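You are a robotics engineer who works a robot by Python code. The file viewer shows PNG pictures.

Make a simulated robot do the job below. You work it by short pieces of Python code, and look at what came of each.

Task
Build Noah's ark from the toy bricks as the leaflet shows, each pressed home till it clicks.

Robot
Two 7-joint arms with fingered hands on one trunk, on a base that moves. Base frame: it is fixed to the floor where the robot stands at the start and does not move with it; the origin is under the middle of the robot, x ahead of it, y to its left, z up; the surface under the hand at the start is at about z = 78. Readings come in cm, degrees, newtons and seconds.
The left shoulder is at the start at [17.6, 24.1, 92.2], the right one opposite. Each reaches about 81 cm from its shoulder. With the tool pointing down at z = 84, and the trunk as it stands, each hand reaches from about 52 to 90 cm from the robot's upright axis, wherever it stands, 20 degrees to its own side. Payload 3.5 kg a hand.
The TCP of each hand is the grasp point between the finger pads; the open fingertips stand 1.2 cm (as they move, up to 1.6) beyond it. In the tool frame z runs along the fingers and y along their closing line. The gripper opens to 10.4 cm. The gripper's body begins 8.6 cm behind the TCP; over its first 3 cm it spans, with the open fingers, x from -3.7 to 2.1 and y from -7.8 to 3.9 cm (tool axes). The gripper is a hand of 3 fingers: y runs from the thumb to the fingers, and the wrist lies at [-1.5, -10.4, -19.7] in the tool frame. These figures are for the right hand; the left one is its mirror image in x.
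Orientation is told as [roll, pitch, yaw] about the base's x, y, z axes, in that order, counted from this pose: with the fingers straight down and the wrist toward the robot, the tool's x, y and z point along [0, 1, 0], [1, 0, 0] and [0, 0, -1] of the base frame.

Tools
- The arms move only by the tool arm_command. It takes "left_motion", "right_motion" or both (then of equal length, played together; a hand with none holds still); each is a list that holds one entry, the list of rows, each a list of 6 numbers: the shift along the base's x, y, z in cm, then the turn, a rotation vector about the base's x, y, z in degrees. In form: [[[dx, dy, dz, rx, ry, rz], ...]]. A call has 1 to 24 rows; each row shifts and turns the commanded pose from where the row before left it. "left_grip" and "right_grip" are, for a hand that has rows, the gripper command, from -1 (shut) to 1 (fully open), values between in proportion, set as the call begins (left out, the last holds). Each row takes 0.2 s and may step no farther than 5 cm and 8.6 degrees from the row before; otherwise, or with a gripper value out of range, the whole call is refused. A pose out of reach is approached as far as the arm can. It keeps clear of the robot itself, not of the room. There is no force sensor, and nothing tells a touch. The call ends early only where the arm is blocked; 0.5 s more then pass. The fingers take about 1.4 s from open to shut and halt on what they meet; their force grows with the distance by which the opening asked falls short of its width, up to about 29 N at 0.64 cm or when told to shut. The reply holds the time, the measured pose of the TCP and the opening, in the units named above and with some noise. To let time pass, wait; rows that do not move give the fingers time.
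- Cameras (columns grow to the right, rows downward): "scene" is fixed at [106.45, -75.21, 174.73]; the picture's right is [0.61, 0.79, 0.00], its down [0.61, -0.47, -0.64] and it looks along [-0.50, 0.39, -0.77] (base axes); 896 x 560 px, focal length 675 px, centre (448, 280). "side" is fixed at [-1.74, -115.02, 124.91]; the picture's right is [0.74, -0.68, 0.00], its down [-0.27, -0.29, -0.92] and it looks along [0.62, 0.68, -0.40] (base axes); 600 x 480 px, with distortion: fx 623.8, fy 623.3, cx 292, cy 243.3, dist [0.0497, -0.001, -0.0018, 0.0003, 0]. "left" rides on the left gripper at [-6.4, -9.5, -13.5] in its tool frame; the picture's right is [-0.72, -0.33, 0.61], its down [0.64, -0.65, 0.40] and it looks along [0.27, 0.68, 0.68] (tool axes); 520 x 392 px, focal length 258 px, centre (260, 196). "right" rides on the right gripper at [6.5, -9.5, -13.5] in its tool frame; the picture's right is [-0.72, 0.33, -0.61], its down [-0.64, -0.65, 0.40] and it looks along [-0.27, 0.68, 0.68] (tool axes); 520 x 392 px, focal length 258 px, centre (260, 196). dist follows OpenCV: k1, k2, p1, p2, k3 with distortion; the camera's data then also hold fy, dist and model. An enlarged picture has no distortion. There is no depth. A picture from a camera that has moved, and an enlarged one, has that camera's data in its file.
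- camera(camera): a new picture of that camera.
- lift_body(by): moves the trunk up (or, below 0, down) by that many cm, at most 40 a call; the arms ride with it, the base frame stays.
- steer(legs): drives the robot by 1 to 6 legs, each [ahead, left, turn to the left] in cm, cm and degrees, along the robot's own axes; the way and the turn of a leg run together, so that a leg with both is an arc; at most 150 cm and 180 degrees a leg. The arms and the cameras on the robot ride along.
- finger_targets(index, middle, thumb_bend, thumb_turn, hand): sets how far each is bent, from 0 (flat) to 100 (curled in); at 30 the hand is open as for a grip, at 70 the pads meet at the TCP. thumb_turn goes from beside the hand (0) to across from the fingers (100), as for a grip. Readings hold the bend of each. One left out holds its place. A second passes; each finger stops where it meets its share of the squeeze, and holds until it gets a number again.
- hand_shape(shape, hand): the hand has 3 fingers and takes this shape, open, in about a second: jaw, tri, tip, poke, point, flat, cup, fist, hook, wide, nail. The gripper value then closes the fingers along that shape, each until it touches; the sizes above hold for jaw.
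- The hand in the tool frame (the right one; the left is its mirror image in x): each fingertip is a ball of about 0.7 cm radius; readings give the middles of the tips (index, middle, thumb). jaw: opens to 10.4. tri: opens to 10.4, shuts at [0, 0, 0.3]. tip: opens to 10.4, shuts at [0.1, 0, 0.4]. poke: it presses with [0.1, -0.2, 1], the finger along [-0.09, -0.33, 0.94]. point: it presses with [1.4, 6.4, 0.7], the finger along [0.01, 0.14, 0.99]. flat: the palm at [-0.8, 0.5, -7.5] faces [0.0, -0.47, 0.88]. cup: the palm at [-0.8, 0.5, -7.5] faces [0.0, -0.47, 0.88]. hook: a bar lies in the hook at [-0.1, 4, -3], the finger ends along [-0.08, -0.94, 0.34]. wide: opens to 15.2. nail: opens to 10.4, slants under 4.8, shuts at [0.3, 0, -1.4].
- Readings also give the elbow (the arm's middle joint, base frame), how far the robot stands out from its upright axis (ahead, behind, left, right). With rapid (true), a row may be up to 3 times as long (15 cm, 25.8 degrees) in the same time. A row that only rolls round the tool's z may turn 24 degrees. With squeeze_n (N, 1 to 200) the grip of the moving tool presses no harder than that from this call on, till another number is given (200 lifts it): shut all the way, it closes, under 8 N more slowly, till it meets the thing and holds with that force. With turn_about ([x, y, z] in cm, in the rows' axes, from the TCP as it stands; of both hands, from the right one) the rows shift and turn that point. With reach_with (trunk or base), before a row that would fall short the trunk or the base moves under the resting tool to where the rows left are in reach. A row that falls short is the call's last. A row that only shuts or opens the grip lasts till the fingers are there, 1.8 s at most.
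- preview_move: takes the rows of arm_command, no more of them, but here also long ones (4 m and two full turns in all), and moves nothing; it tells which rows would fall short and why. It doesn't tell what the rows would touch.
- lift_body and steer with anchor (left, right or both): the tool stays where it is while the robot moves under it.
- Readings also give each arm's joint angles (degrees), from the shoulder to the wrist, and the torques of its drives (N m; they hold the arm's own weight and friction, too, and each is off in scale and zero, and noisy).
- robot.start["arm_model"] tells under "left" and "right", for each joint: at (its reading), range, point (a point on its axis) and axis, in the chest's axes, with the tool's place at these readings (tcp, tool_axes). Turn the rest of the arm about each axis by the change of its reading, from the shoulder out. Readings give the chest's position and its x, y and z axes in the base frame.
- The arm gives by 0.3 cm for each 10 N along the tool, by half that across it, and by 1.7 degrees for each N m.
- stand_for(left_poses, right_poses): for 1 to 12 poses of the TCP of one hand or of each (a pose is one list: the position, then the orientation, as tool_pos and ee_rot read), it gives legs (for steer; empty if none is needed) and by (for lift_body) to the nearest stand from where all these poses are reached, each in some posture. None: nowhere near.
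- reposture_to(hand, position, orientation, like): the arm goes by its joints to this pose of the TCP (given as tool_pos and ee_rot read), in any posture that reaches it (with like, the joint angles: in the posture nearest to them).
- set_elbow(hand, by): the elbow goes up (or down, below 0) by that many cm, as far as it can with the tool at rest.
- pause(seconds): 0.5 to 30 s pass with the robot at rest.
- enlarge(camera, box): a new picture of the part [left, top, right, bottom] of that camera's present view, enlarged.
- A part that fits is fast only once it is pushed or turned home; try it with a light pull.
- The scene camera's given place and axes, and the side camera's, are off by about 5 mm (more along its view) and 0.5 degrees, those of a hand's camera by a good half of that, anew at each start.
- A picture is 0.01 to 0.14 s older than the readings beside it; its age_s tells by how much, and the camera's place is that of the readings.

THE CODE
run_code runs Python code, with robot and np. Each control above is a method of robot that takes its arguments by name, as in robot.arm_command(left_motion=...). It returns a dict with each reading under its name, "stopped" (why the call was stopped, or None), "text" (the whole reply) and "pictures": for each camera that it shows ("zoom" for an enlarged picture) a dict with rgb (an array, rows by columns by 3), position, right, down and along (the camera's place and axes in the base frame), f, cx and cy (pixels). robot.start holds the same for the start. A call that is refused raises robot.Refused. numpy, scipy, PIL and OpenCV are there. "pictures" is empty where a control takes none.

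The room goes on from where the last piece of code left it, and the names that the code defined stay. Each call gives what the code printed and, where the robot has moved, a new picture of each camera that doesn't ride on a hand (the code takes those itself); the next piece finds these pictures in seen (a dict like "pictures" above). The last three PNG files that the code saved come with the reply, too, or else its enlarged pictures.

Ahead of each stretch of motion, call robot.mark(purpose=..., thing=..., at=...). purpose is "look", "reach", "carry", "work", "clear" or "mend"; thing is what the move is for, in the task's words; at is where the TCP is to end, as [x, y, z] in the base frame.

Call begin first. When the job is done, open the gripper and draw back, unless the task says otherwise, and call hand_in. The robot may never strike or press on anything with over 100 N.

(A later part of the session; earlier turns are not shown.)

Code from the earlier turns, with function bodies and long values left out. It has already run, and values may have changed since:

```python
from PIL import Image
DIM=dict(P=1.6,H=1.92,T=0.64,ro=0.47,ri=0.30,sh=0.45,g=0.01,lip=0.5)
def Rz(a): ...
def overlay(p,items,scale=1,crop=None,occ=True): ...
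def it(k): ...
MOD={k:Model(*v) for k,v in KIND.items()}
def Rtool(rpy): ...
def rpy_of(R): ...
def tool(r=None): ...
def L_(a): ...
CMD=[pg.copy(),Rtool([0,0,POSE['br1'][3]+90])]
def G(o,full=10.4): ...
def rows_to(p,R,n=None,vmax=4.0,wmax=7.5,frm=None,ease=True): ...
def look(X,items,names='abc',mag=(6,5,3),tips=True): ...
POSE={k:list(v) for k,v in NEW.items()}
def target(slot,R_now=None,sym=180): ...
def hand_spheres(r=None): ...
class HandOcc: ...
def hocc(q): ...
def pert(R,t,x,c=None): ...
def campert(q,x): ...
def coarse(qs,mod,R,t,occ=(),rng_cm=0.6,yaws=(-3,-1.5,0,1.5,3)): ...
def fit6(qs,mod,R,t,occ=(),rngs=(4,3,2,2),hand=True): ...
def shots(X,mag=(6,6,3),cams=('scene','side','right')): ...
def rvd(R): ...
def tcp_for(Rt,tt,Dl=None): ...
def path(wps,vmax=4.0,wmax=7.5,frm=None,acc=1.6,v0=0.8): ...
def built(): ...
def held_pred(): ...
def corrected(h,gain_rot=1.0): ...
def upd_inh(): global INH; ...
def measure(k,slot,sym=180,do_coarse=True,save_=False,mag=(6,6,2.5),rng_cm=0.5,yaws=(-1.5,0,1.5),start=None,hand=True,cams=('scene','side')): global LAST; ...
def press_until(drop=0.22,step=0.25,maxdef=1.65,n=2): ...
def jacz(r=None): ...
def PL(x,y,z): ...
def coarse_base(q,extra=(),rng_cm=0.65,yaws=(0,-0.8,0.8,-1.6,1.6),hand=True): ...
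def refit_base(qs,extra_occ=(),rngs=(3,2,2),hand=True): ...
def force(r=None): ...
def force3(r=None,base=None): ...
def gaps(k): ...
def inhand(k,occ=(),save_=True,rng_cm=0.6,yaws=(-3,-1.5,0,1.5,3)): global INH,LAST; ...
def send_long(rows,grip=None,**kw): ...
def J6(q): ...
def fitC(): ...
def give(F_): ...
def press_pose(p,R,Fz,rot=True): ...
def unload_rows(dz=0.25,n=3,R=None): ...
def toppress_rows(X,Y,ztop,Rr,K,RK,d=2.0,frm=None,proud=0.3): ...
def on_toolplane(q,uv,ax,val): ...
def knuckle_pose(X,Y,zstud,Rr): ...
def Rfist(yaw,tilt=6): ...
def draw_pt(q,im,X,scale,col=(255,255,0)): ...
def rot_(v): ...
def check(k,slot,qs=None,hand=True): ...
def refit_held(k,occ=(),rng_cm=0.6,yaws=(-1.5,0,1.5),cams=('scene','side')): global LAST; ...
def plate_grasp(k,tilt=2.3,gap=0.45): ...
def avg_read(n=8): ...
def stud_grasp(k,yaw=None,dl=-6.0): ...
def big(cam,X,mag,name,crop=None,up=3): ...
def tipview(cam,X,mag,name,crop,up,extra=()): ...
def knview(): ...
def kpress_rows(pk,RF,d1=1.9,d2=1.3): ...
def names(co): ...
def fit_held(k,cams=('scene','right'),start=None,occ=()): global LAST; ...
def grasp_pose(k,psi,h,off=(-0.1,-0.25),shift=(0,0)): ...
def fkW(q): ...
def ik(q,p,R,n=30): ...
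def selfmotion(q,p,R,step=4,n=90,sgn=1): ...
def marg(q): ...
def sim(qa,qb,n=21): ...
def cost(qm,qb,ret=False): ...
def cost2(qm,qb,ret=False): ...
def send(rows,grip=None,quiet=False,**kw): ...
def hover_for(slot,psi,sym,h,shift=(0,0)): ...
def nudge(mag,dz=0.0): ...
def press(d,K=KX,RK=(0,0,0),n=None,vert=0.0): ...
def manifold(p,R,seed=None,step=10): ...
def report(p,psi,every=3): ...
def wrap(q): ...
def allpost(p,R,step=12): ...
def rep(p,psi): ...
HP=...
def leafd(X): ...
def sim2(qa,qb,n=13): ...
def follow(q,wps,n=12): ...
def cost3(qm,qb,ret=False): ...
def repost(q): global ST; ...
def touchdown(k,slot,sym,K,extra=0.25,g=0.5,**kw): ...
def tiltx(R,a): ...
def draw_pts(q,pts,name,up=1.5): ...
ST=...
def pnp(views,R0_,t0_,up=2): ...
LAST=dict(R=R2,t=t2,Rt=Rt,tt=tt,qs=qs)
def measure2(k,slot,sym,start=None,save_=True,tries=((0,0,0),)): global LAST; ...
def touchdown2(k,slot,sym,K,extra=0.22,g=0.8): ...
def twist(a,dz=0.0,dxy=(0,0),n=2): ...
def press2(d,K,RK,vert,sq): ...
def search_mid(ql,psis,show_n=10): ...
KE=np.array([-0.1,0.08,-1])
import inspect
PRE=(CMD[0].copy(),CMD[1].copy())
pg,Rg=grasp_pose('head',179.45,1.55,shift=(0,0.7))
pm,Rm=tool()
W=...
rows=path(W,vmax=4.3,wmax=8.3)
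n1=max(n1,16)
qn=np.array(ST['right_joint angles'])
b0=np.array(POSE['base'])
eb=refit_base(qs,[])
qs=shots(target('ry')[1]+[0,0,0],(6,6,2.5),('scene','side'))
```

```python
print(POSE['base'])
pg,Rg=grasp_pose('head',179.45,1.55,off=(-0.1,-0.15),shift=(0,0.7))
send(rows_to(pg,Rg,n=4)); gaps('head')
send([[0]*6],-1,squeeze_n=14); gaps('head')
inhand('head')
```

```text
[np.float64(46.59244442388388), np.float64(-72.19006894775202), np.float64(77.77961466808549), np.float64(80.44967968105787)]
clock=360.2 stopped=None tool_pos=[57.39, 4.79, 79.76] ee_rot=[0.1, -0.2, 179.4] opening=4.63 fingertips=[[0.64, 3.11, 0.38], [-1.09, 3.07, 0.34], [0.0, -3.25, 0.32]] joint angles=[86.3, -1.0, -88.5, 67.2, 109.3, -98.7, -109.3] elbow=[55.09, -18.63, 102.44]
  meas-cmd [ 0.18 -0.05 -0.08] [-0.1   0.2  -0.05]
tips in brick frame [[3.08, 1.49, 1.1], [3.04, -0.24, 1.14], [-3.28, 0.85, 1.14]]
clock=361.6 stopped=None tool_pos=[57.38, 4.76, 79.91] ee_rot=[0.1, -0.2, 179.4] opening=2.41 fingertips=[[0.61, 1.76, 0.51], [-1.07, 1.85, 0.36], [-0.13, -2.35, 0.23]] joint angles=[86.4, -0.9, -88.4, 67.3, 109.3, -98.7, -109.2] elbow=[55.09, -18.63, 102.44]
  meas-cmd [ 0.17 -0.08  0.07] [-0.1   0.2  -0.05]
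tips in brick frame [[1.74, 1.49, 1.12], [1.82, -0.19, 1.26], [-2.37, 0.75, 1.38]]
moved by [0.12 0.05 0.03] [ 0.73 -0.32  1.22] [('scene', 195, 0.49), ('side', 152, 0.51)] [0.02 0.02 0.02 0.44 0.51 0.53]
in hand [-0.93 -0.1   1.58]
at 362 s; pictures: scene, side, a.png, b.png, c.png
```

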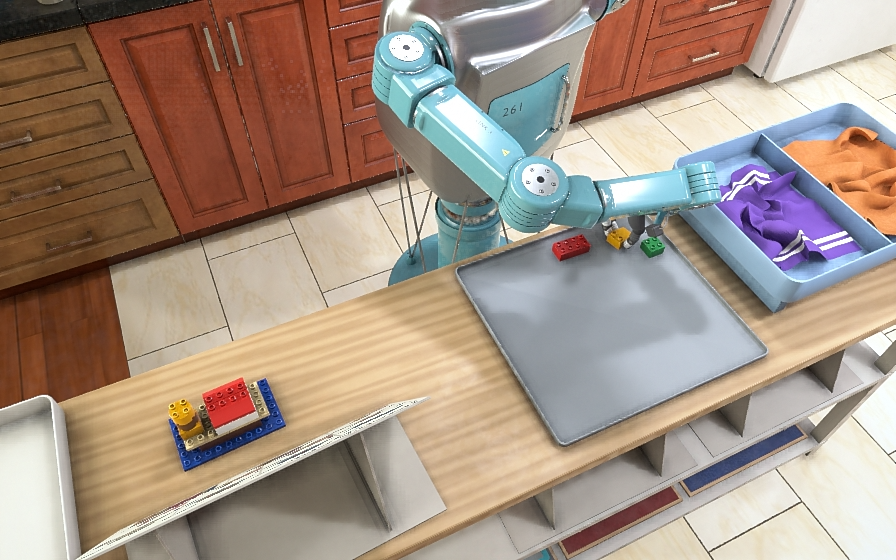

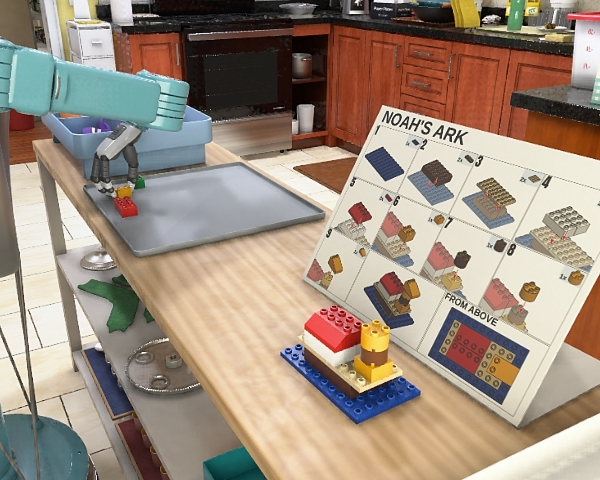

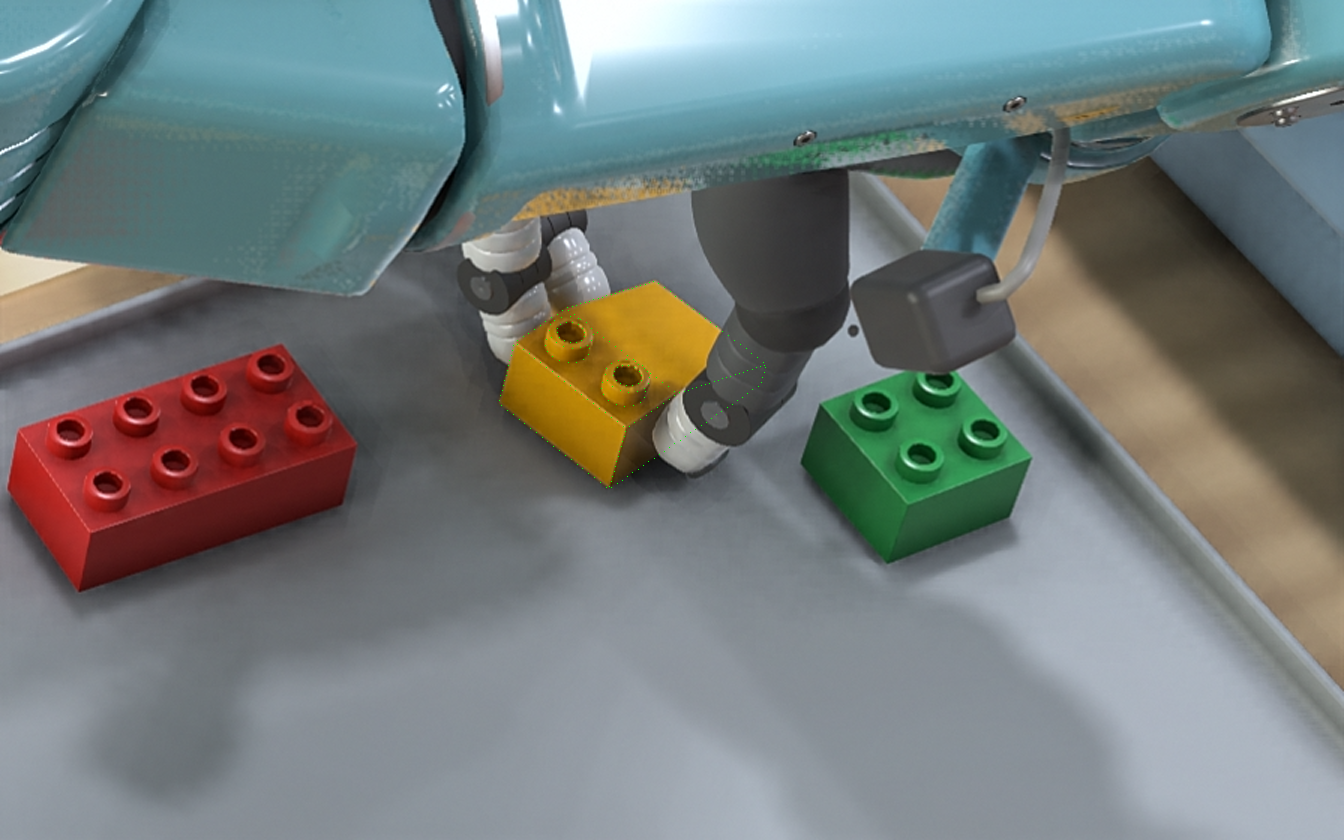

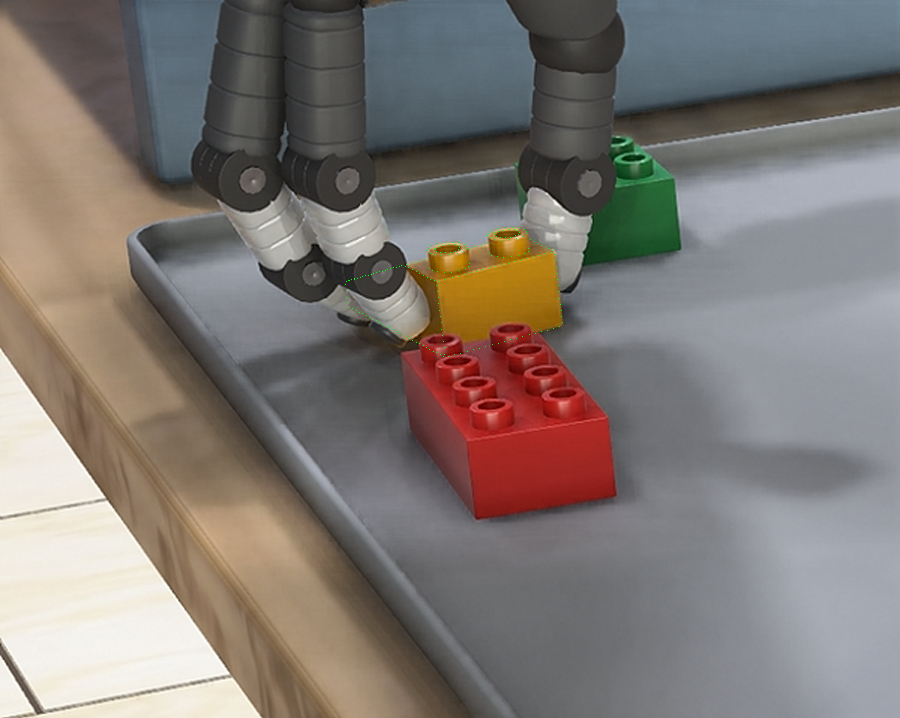

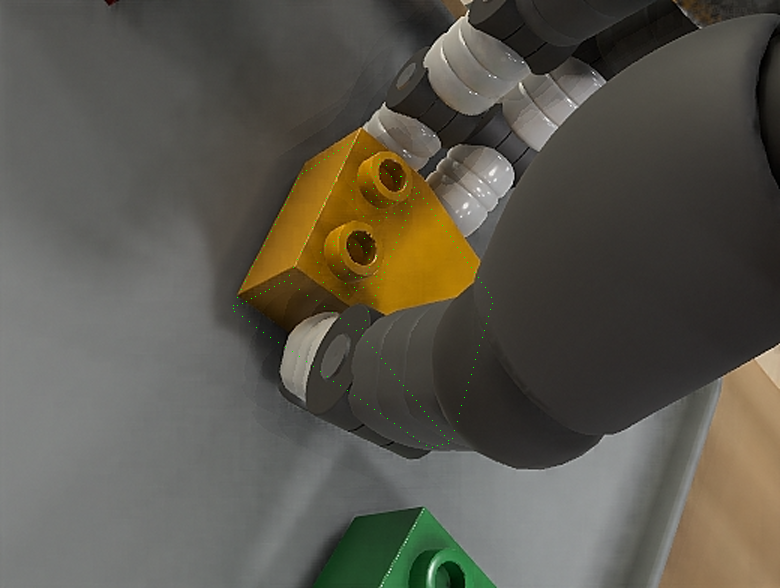

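```python
ph,Rh_=hover_for('head',-9.5,360,1.1,(0.15,-0.05)); print(ph,rpy_of(Rh_))
W=[(CMD[0]+[0,0,5.5],Rtool([0,0,175])),(np.array([59,-10,88.5]),Rtool([0,0,130])),(np.array([59,-28,91]),Rtool([0,0,80])),(np.array([53,-50,92.5]),Rtool([0,0,25])),(ph+[0.3,1.2,2.6],Rh_),(ph,Rh_)]
Q=follow(np.array(ST['right_joint angles']),W,n=3)
for q in Q: 
    p_,R_,e=fkW(q); H=HP@R_.T+p_; d=leafd(np.vstack([H,(H[-1]+e)/2])); d[-2:]-=4
    print(np.round(q),np.round(p_),np.round(e),round(marg(q)),round(d.min(),1))
r=robot.preview_move(right_motion=[path(W,vmax=6,wmax=12,acc=3)]); print(r['text'][:600])
rows=path(W,vmax=4.0,wmax=7.8); print(len(rows))
P=CMD[0]+np.cumsum(np.array(rows)[:,:3],0); print(np.round(P[-9:],1))
```

```text
[ 45.84449698 -76.87022568  89.55809226] [  0.84028926  -0.50077219 -10.82235023]
[  88.    0.  -87.   70.  111.  -99. -106.] [57.  5. 82.] [ 56. -19. 103.] 16 42.6
[  89.    1.  -86.   72.  112.  -99. -103.] [57.  5. 84.] [ 56. -20. 104.] 16 42.5
[  91.    2.  -84.   73.  114. -100. -100.] [57.  5. 85.] [ 56. -20. 105.] 15 42.4
[ 90.  16. -82.  86. 115. -94. -89.] [58. -0. 86.] [ 56. -27. 105.] 21 35.3
[ 90.  29. -80.  95. 116. -88. -79.] [58. -5. 87.] [ 54. -34. 105.] 27 29.1
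[ 89.  41. -78. 102. 116. -83. -71.] [ 59. -10.  88.] [ 50. -40. 106.] 32 24.4
[ 88.  56. -76. 109. 116. -77. -63.] [ 59. -16.  89.] [ 45. -45. 107.] 35 21.5
[ 87.  69. -74. 113. 116. -72. -57.] [ 59. -22.  90.] [ 39. -49. 108.] 31 20.7
[ 87.  81. -73. 114. 117. -68. -52.] [ 59. -28.  91.] [ 34. -51. 110.] 30 18.0
[ 85.  96. -73. 116. 118. -62. -48.] [ 57. -35.  92.] [ 26. -52. 112.] 28 15.4
[ 85. 107. -75. 114. 119. -57. -44.] [ 55. -43.  92.] [ 21. -52. 113.] 30 14.3
[ 84. 115. -77. 109. 118. -53. -39.] [ 53. -50.  93.] [ 17. -50. 115.] 32 9.1
[ 85. 117. -80.  96. 122. -54. -43.] [ 51. -59.  92.] [ 16. -50. 115.] 30 9.1
[ 85. 115. -81.  79. 125. -56. -46.] [ 48. -67.  92.] [ 17. -51. 114.] 32 9.6
[ 86. 107. -82.  54. 127. -61. -50.] [ 46. -76.  92.] [ 21. -52. 113.] 37 10.3
[ 87. 106. -84.  52. 128. -60. -52.] [ 46. -76.  91.] [ 21. -52. 113.] 36 9.9
[ 88. 105. -86.  50. 130. -60. -54.] [ 46. -76.  90.] [ 22. -52. 112.] 34 9.5
[ 88. 104. -89.  47. 132. -60. -56.] [ 46. -77.  90.] [ 22. -52. 112.] 32 9.1
every row is in reach
right fingertips at the last pose, as now bent (base frame): [[47.6, -76.6, 89.1], [47.5, -78.3, 89.2], [43.5, -76.5, 89.2]]
30
[[ 52.5 -52.   92.5]
 [ 51.4 -55.9  92.4]
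 [ 50.4 -59.7  92.4]
 [ 49.4 -63.6  92.3]
 [ 48.4 -67.4  92.3]
 [ 47.3 -71.3  92.2]
 [ 46.3 -75.1  92.1]
 [ 45.9 -76.5  90.3]
 [ 45.8 -76.9  89.6]]
at 362 s; pictures: scene, side
```

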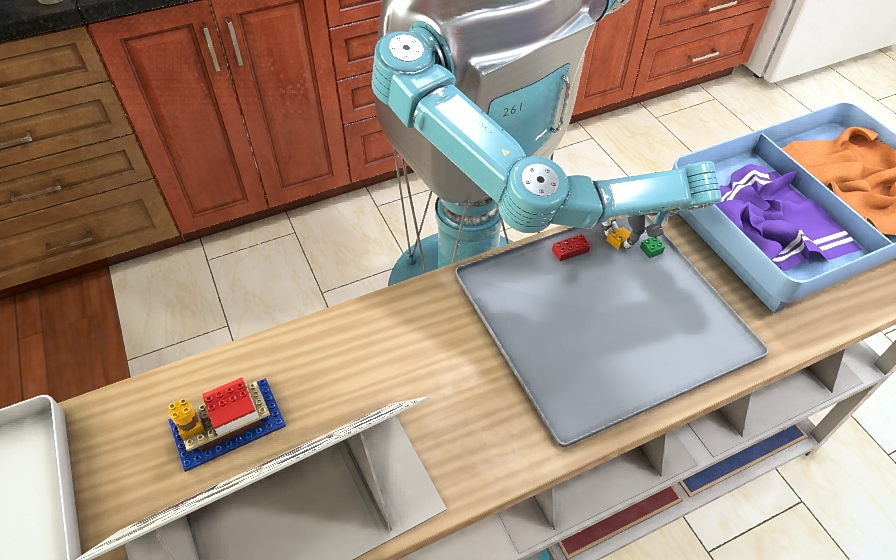

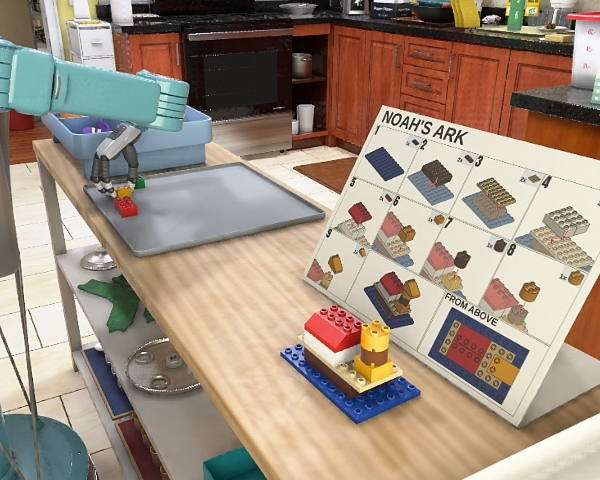

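```python
robot.mark(purpose='carry',thing='yellow slope (giraffe head)',at=L_(ph-[0,0,0.75]))
rows=path(W,vmax=4.0,wmax=7.8,acc=1.1,v0=0.7); print(len(rows))
send(rows[:16])
if not ST['stopped'] and ST['right_opening']>2.0:
    send(rows[16:])
    t0=np.array(ST['right_joint torques'])
    R,t,Rt,tt=measure2('head','head',360)
```

```text
31
clock=365.3 stopped=None tool_pos=[58.14, -31.12, 90.99] ee_rot=[-0.2, 0.0, 72.7] opening=2.26 fingertips=[[0.61, 1.76, 0.51], [-1.11, 1.86, 0.41], [0.12, -2.31, 0.31]] joint angles=[86.1, 87.6, -73.2, 115.3, 117.3, -65.3, -51.0] elbow=[30.24, -51.95, 110.58]
  meas-cmd [-0.03 -0.15 -0.21] [-0.06 -0.19  0.11]
clock=369.1 stopped=None tool_pos=[45.81, -77.07, 89.48] ee_rot=[0.7, -0.7, -10.7] opening=2.31 fingertips=[[0.61, 1.76, 0.51], [-1.11, 1.89, 0.35], [0.05, -2.33, 0.24]] joint angles=[92.0, 103.7, -90.0, 47.7, 129.4, -60.1, -55.3] elbow=[22.18, -52.11, 111.51]
  meas-cmd [-0.03 -0.2  -0.08] [-0.18 -0.17  0.12]
base moved [-0.   -0.01  0.    0.04] | held-seat [0.097 0.184 1.201] turn [0.69 1.31 0.15] [('scene', 67, 0.49), ('side', 163, 0.27)] good [90, 187, 186, 67] | slip [-0.21  0.18  0.18] [-1.   1.1  0.1]
at 369 s; pictures: scene, side, a.png, b.png
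```

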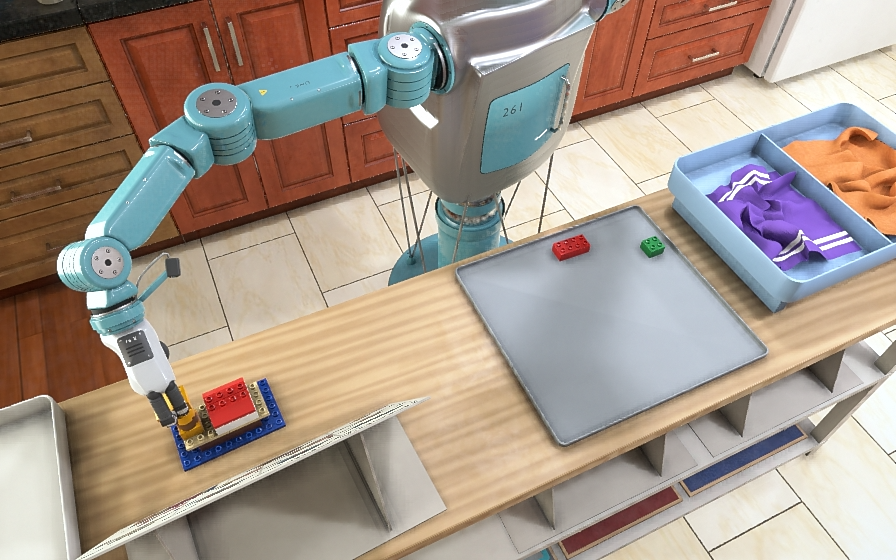

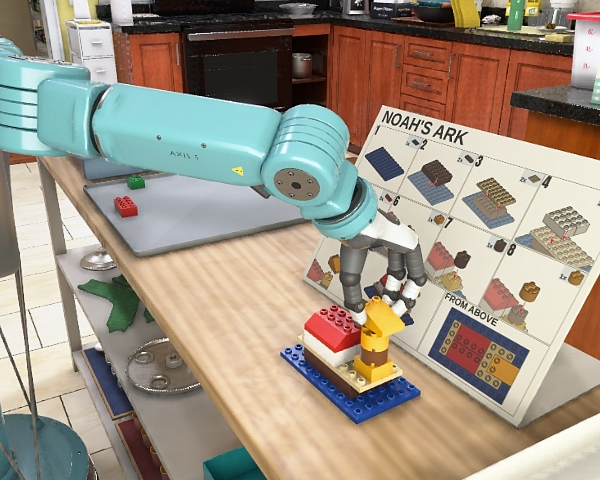

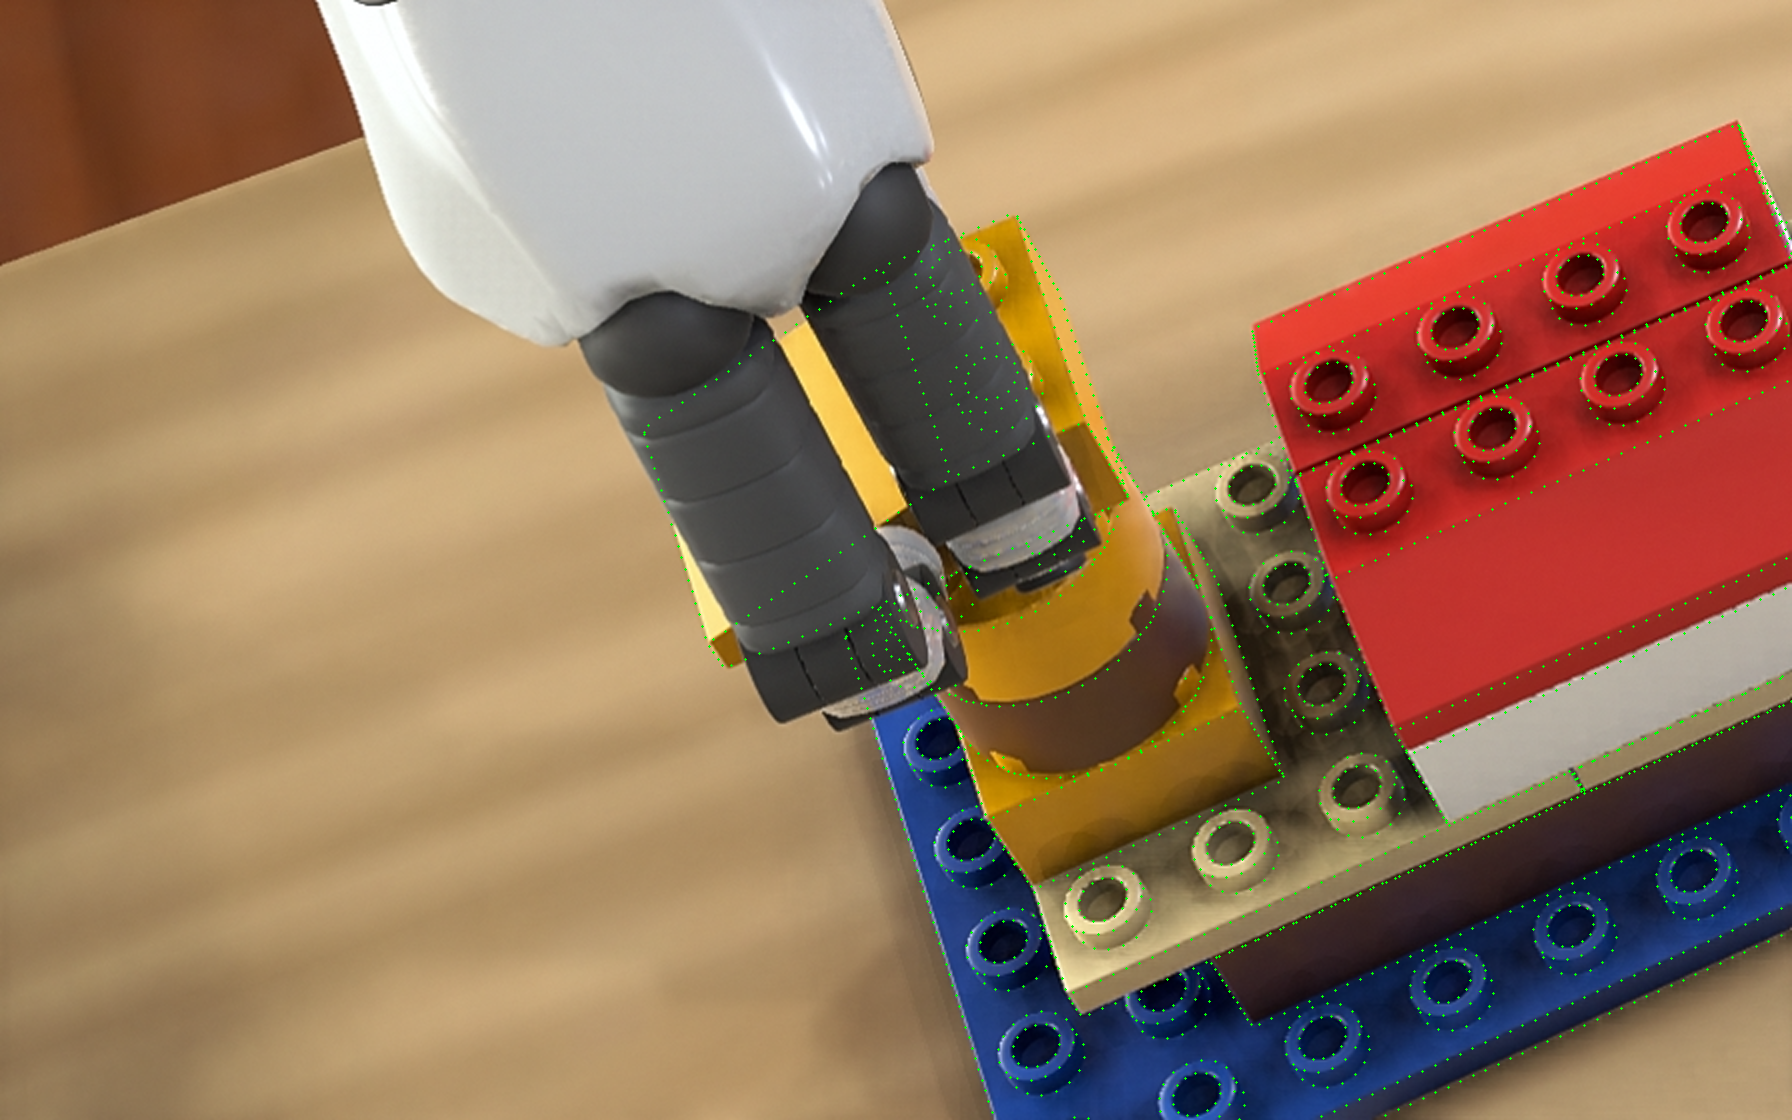

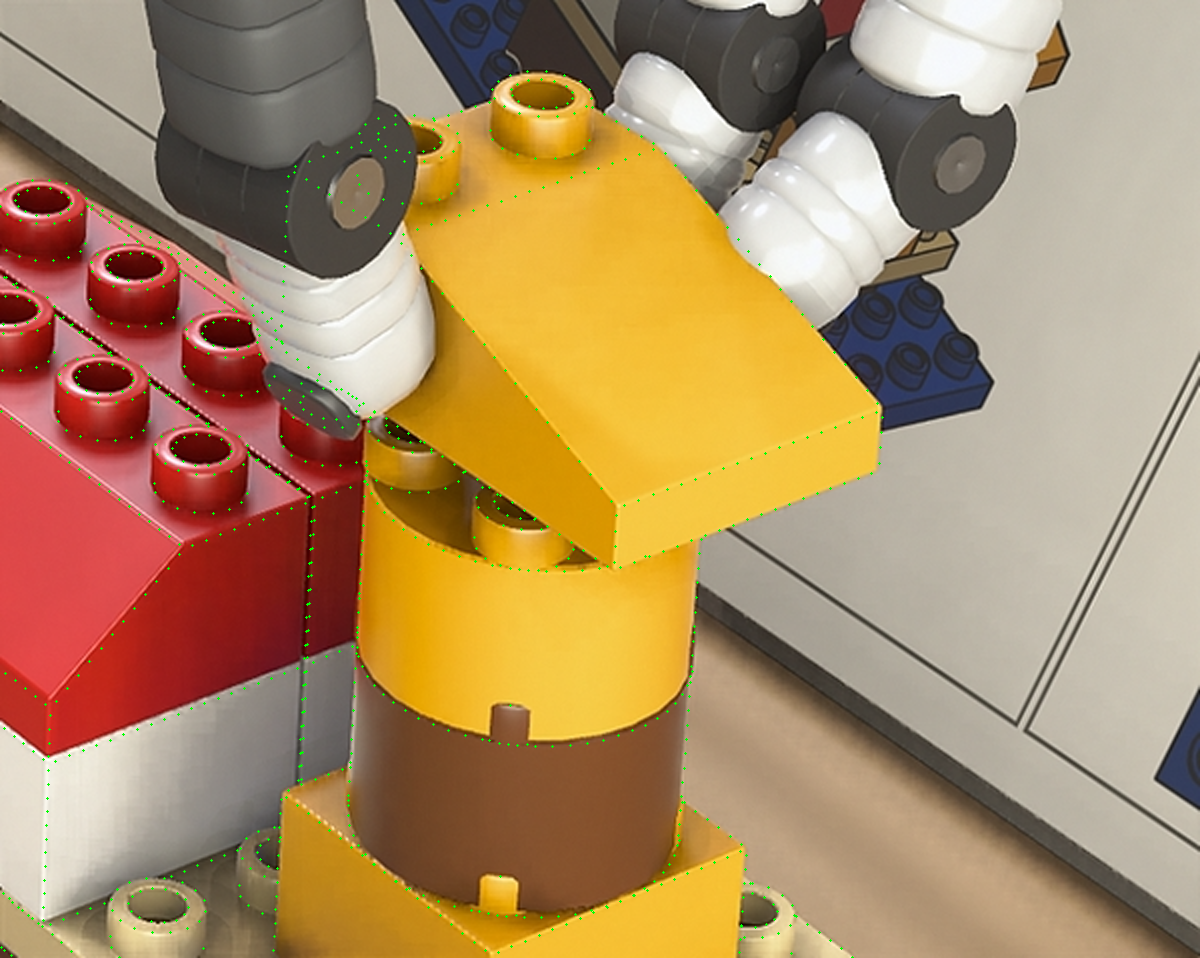

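```python
cls=type(MOD['head']); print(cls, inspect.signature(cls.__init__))
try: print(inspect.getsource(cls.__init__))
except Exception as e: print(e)
print(MOD['head'].kind)
```

```text
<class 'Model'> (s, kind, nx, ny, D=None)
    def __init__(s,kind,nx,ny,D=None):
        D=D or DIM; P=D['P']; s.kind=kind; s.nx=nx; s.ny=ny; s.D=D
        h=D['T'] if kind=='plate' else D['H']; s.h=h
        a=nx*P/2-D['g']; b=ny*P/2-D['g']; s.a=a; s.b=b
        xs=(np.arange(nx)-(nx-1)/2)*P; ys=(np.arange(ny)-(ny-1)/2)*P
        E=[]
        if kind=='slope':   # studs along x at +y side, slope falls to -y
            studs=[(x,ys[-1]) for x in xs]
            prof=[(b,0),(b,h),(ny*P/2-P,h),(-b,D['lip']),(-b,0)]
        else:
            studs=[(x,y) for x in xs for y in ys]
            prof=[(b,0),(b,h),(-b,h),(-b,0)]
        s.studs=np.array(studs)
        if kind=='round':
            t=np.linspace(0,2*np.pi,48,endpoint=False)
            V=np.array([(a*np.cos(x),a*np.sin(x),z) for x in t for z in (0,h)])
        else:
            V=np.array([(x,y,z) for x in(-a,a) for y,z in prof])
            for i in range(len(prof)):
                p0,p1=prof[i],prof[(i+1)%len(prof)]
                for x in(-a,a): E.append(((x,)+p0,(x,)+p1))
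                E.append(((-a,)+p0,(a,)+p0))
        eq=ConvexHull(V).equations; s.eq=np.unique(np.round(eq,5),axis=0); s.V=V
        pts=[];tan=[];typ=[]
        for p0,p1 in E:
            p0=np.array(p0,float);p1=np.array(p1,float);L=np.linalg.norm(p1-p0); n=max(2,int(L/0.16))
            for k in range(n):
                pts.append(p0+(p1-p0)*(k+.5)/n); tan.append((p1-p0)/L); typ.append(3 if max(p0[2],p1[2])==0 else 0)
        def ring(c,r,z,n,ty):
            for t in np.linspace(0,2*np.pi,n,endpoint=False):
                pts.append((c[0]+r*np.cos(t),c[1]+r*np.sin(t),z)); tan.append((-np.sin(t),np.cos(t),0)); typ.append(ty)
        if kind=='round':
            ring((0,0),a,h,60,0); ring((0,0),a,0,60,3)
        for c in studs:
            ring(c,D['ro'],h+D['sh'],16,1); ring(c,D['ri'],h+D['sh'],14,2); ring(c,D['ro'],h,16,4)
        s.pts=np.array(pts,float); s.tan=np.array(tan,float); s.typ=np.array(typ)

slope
at 369 s; pictures: none, as the robot has not moved
```

```python
qs=LAST['qs']; B=built(); Rp=Rz(POSE['base'][3]); Rt,tt=target('head')
for lip in (0.5,0.55,0.6,0.64,0.68,0.72,0.78):
    mm=cls('slope',2,3,dict(DIM,lip=lip))
    R,t,info,sd_=fit6(qs,mm,LAST['R'],LAST['t'],occ=B,rngs=(5,4,3,2,2))
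    print(lip,np.round(Rp.T@(t-tt),3),np.round(Rp.T@rvd(R@Rt.T),2),info,np.round(sd_,2))
print(MOD['sl1'].D if 'sl1' in MOD else [ (k,MOD[k].D['lip']) for k in MOD if MOD[k].kind=='slope'])
```

```text
0.5 [0.101 0.184 1.199] [0.81 1.14 0.14] [('scene', 68, 0.29), ('side', 122, 0.51)] [0.02 0.01 0.01 0.37 0.57 0.3 ]
0.55 [0.099 0.176 1.198] [0.78 1.22 0.22] [('scene', 68, 0.47), ('side', 137, 0.55)] [0.02 0.01 0.01 0.37 0.54 0.31]
0.6 [0.094 0.168 1.198] [0.53 1.44 0.31] [('scene', 68, 0.51), ('side', 160, 0.5)] [0.02 0.01 0.01 0.33 0.44 0.29]
0.64 [0.097 0.185 1.201] [0.72 1.3  0.14] [('scene', 67, 0.49), ('side', 163, 0.27)] [0.02 0.01 0.01 0.32 0.42 0.27]
0.68 [0.1   0.193 1.2  ] [0.73 1.23 0.04] [('scene', 66, 0.27), ('side', 166, 0.27)] [0.01 0.01 0.01 0.3  0.4  0.26]
0.72 [0.106 0.196 1.191] [ 0.69  0.94 -0.01] [('scene', 66, 0.24), ('side', 164, 0.5)] [0.01 0.01 0.01 0.31 0.43 0.27]
0.78 [0.101 0.191 1.196] [0.52 1.16 0.  ] [('scene', 66, 0.31), ('side', 137, 0.57)] [0.02 0.01 0.01 0.36 0.54 0.29]
{'P': 1.6, 'H': 1.92, 'T': 0.64, 'ro': 0.462, 'ri': 0.29, 'sh': 0.44, 'g': 0.015, 'lip': 0.64}
at 369 s; pictures: none, as the robot has not moved
```

```python
MOD['head']=cls('slope',2,3,dict(DIM,lip=0.67))
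p_,R_=corrected(0.64,0.9); p_=p_+Rp@np.array([-0.02,0.02,0])
send(rows_to(p_,R_,n=3))
R,t,Rt,tt=measure2('head','head',360)
```

```text
clock=370.0 stopped=None tool_pos=[46.0, -77.01, 88.91] ee_rot=[1.9, -1.0, -10.7] opening=2.31 fingertips=[[0.61, 1.76, 0.51], [-1.11, 1.89, 0.35], [0.05, -2.33, 0.24]] joint angles=[92.9, 102.1, -92.3, 44.3, 132.4, -61.0, -57.3] elbow=[22.69, -52.25, 111.17]
  meas-cmd [ 0.03  0.03 -0.11] [-0.11  0.12  0.27]
base moved [ 0.   -0.    0.   -0.01] | held-seat [ 0.081 -0.023  0.601] turn [ 0.27 -0.19  0.08] [('scene', 67, 0.27), ('side', 172, 0.47)] good [183, 182, 183, 183, 97, 97, 183] | slip [-0.   -0.14 -0.01] [ 0.3 -0.1 -0.1]
at 370 s; pictures: scene, side, a.png, b.png
```

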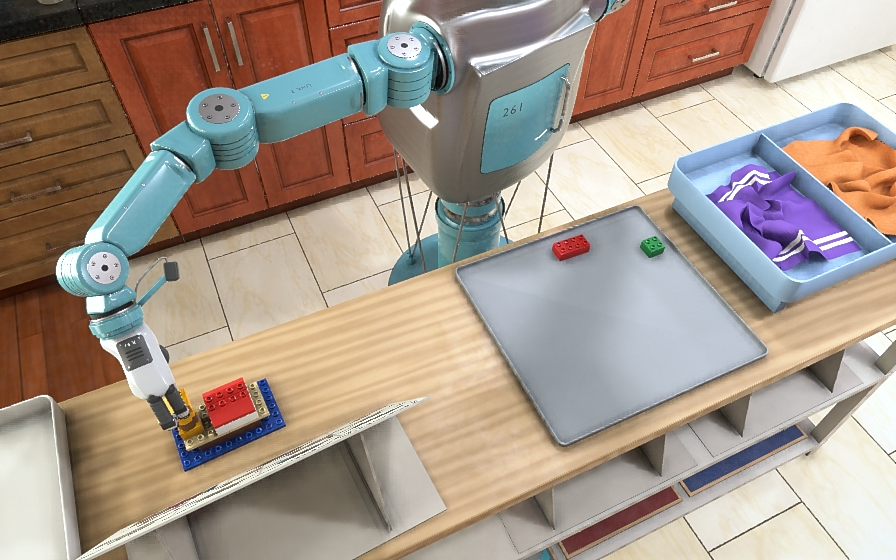

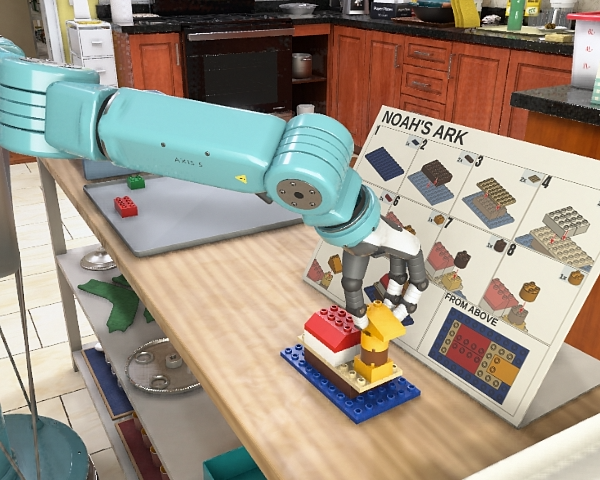

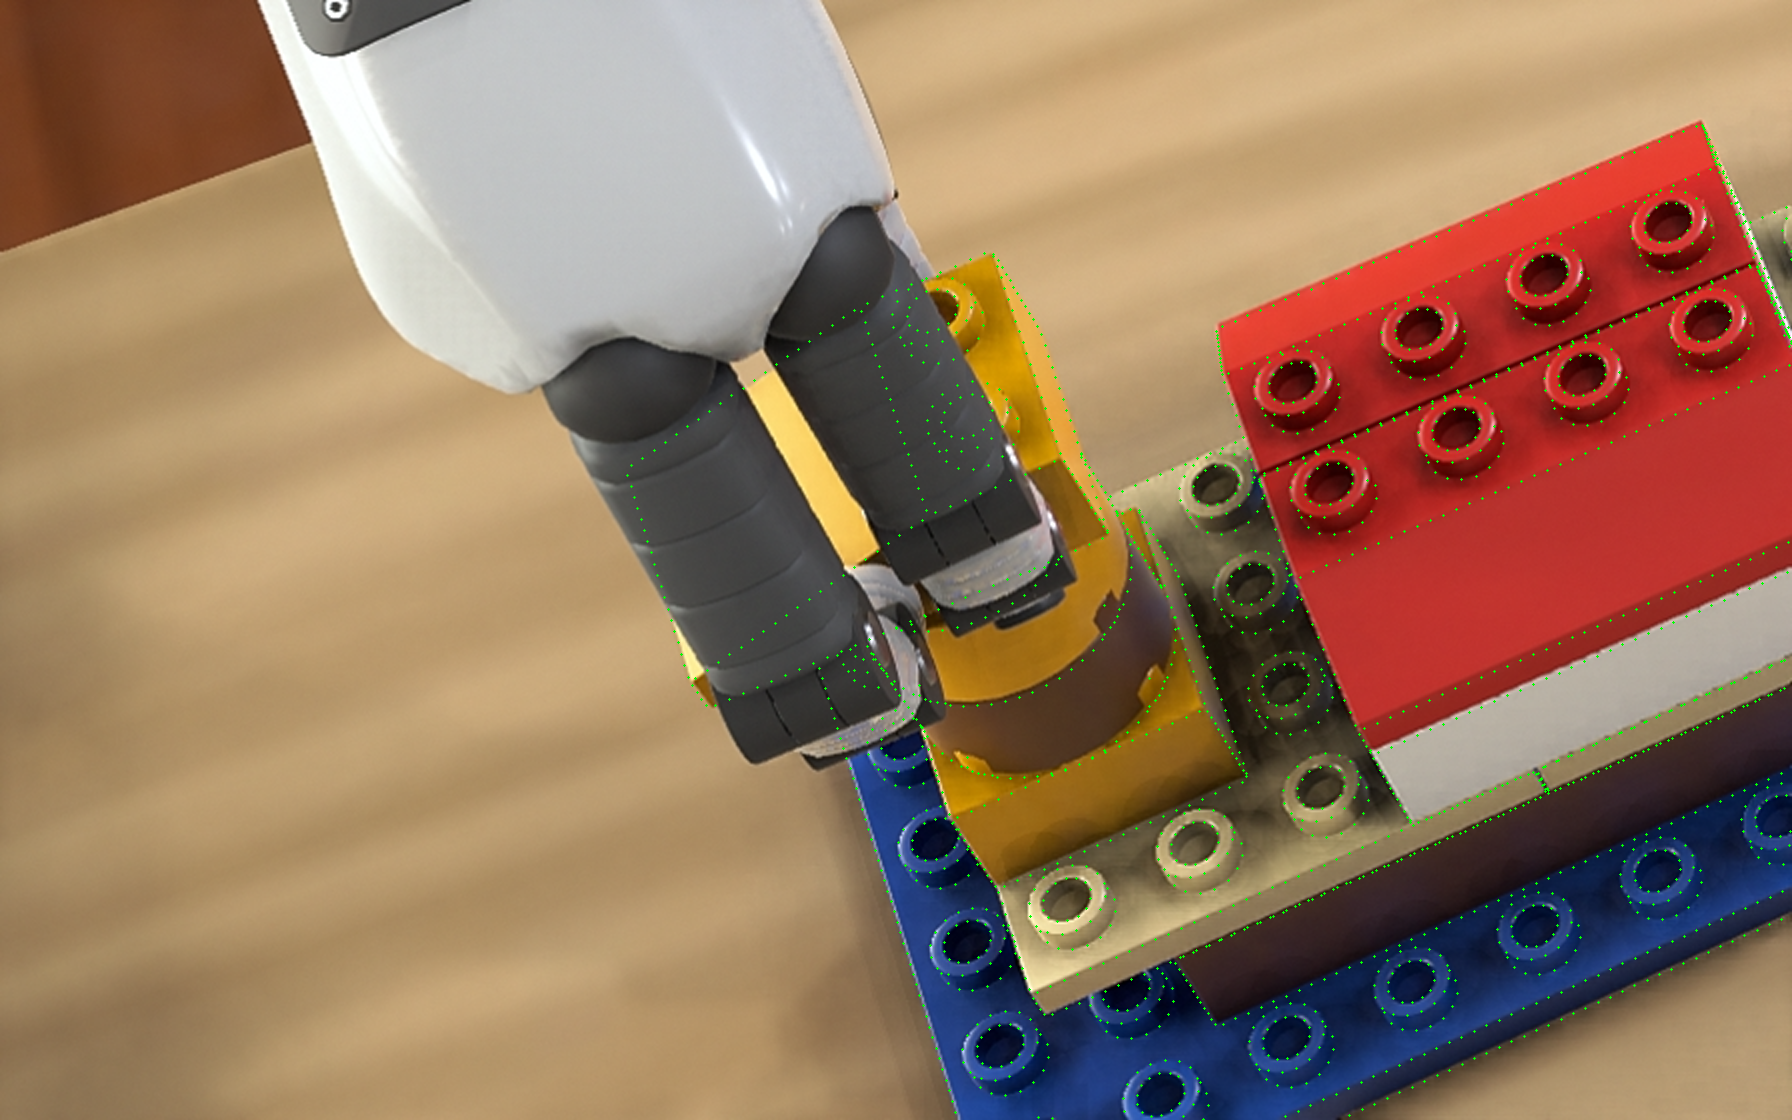

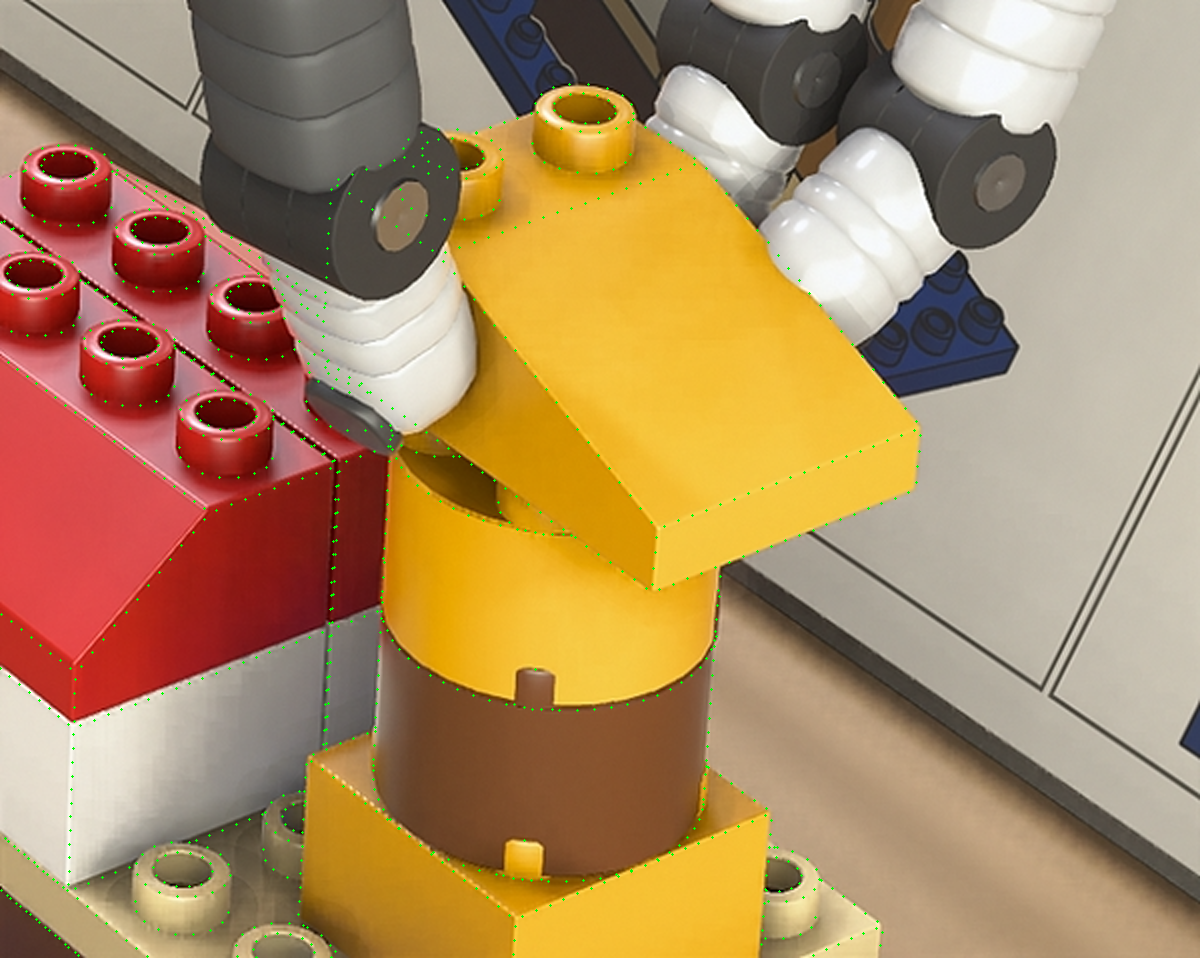

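```python
t0=np.array(ST['right_joint torques'])
LAST['tt']=LAST['tt']+Rp@np.array([-0.027,0.025,0])
R,t,Rt,tt=touchdown2('head','head',360,KE)
```

```text
clock=371.3 stopped=None tool_pos=[45.78, -77.09, 88.73] ee_rot=[1.7, -1.4, -11.0] opening=2.35 fingertips=[[0.56, 1.73, 0.46], [-1.11, 1.89, 0.35], [0.05, -2.33, 0.24]] joint angles=[93.3, 102.2, -93.5, 44.0, 133.6, -60.4, -58.3] elbow=[22.59, -52.09, 111.23]
  meas-cmd [-0.1   0.03  0.18] [-0.2  -0.05  0.03]
F [ 0.8 -1.8  5.2]
base moved [-0.    0.    0.    0.02] | held-seat [-0.125  0.116  0.466] turn [0.38 0.2  0.09] [('scene', 71, 0.5), ('side', 180, 0.47)] good [191, 189, 191, 191, 71, 123, 191, 184] | slip [ 0.04 -0.1   0.04] [-0.1  0.5  0.3]
at 371 s; pictures: scene, side, a.png, b.png
```

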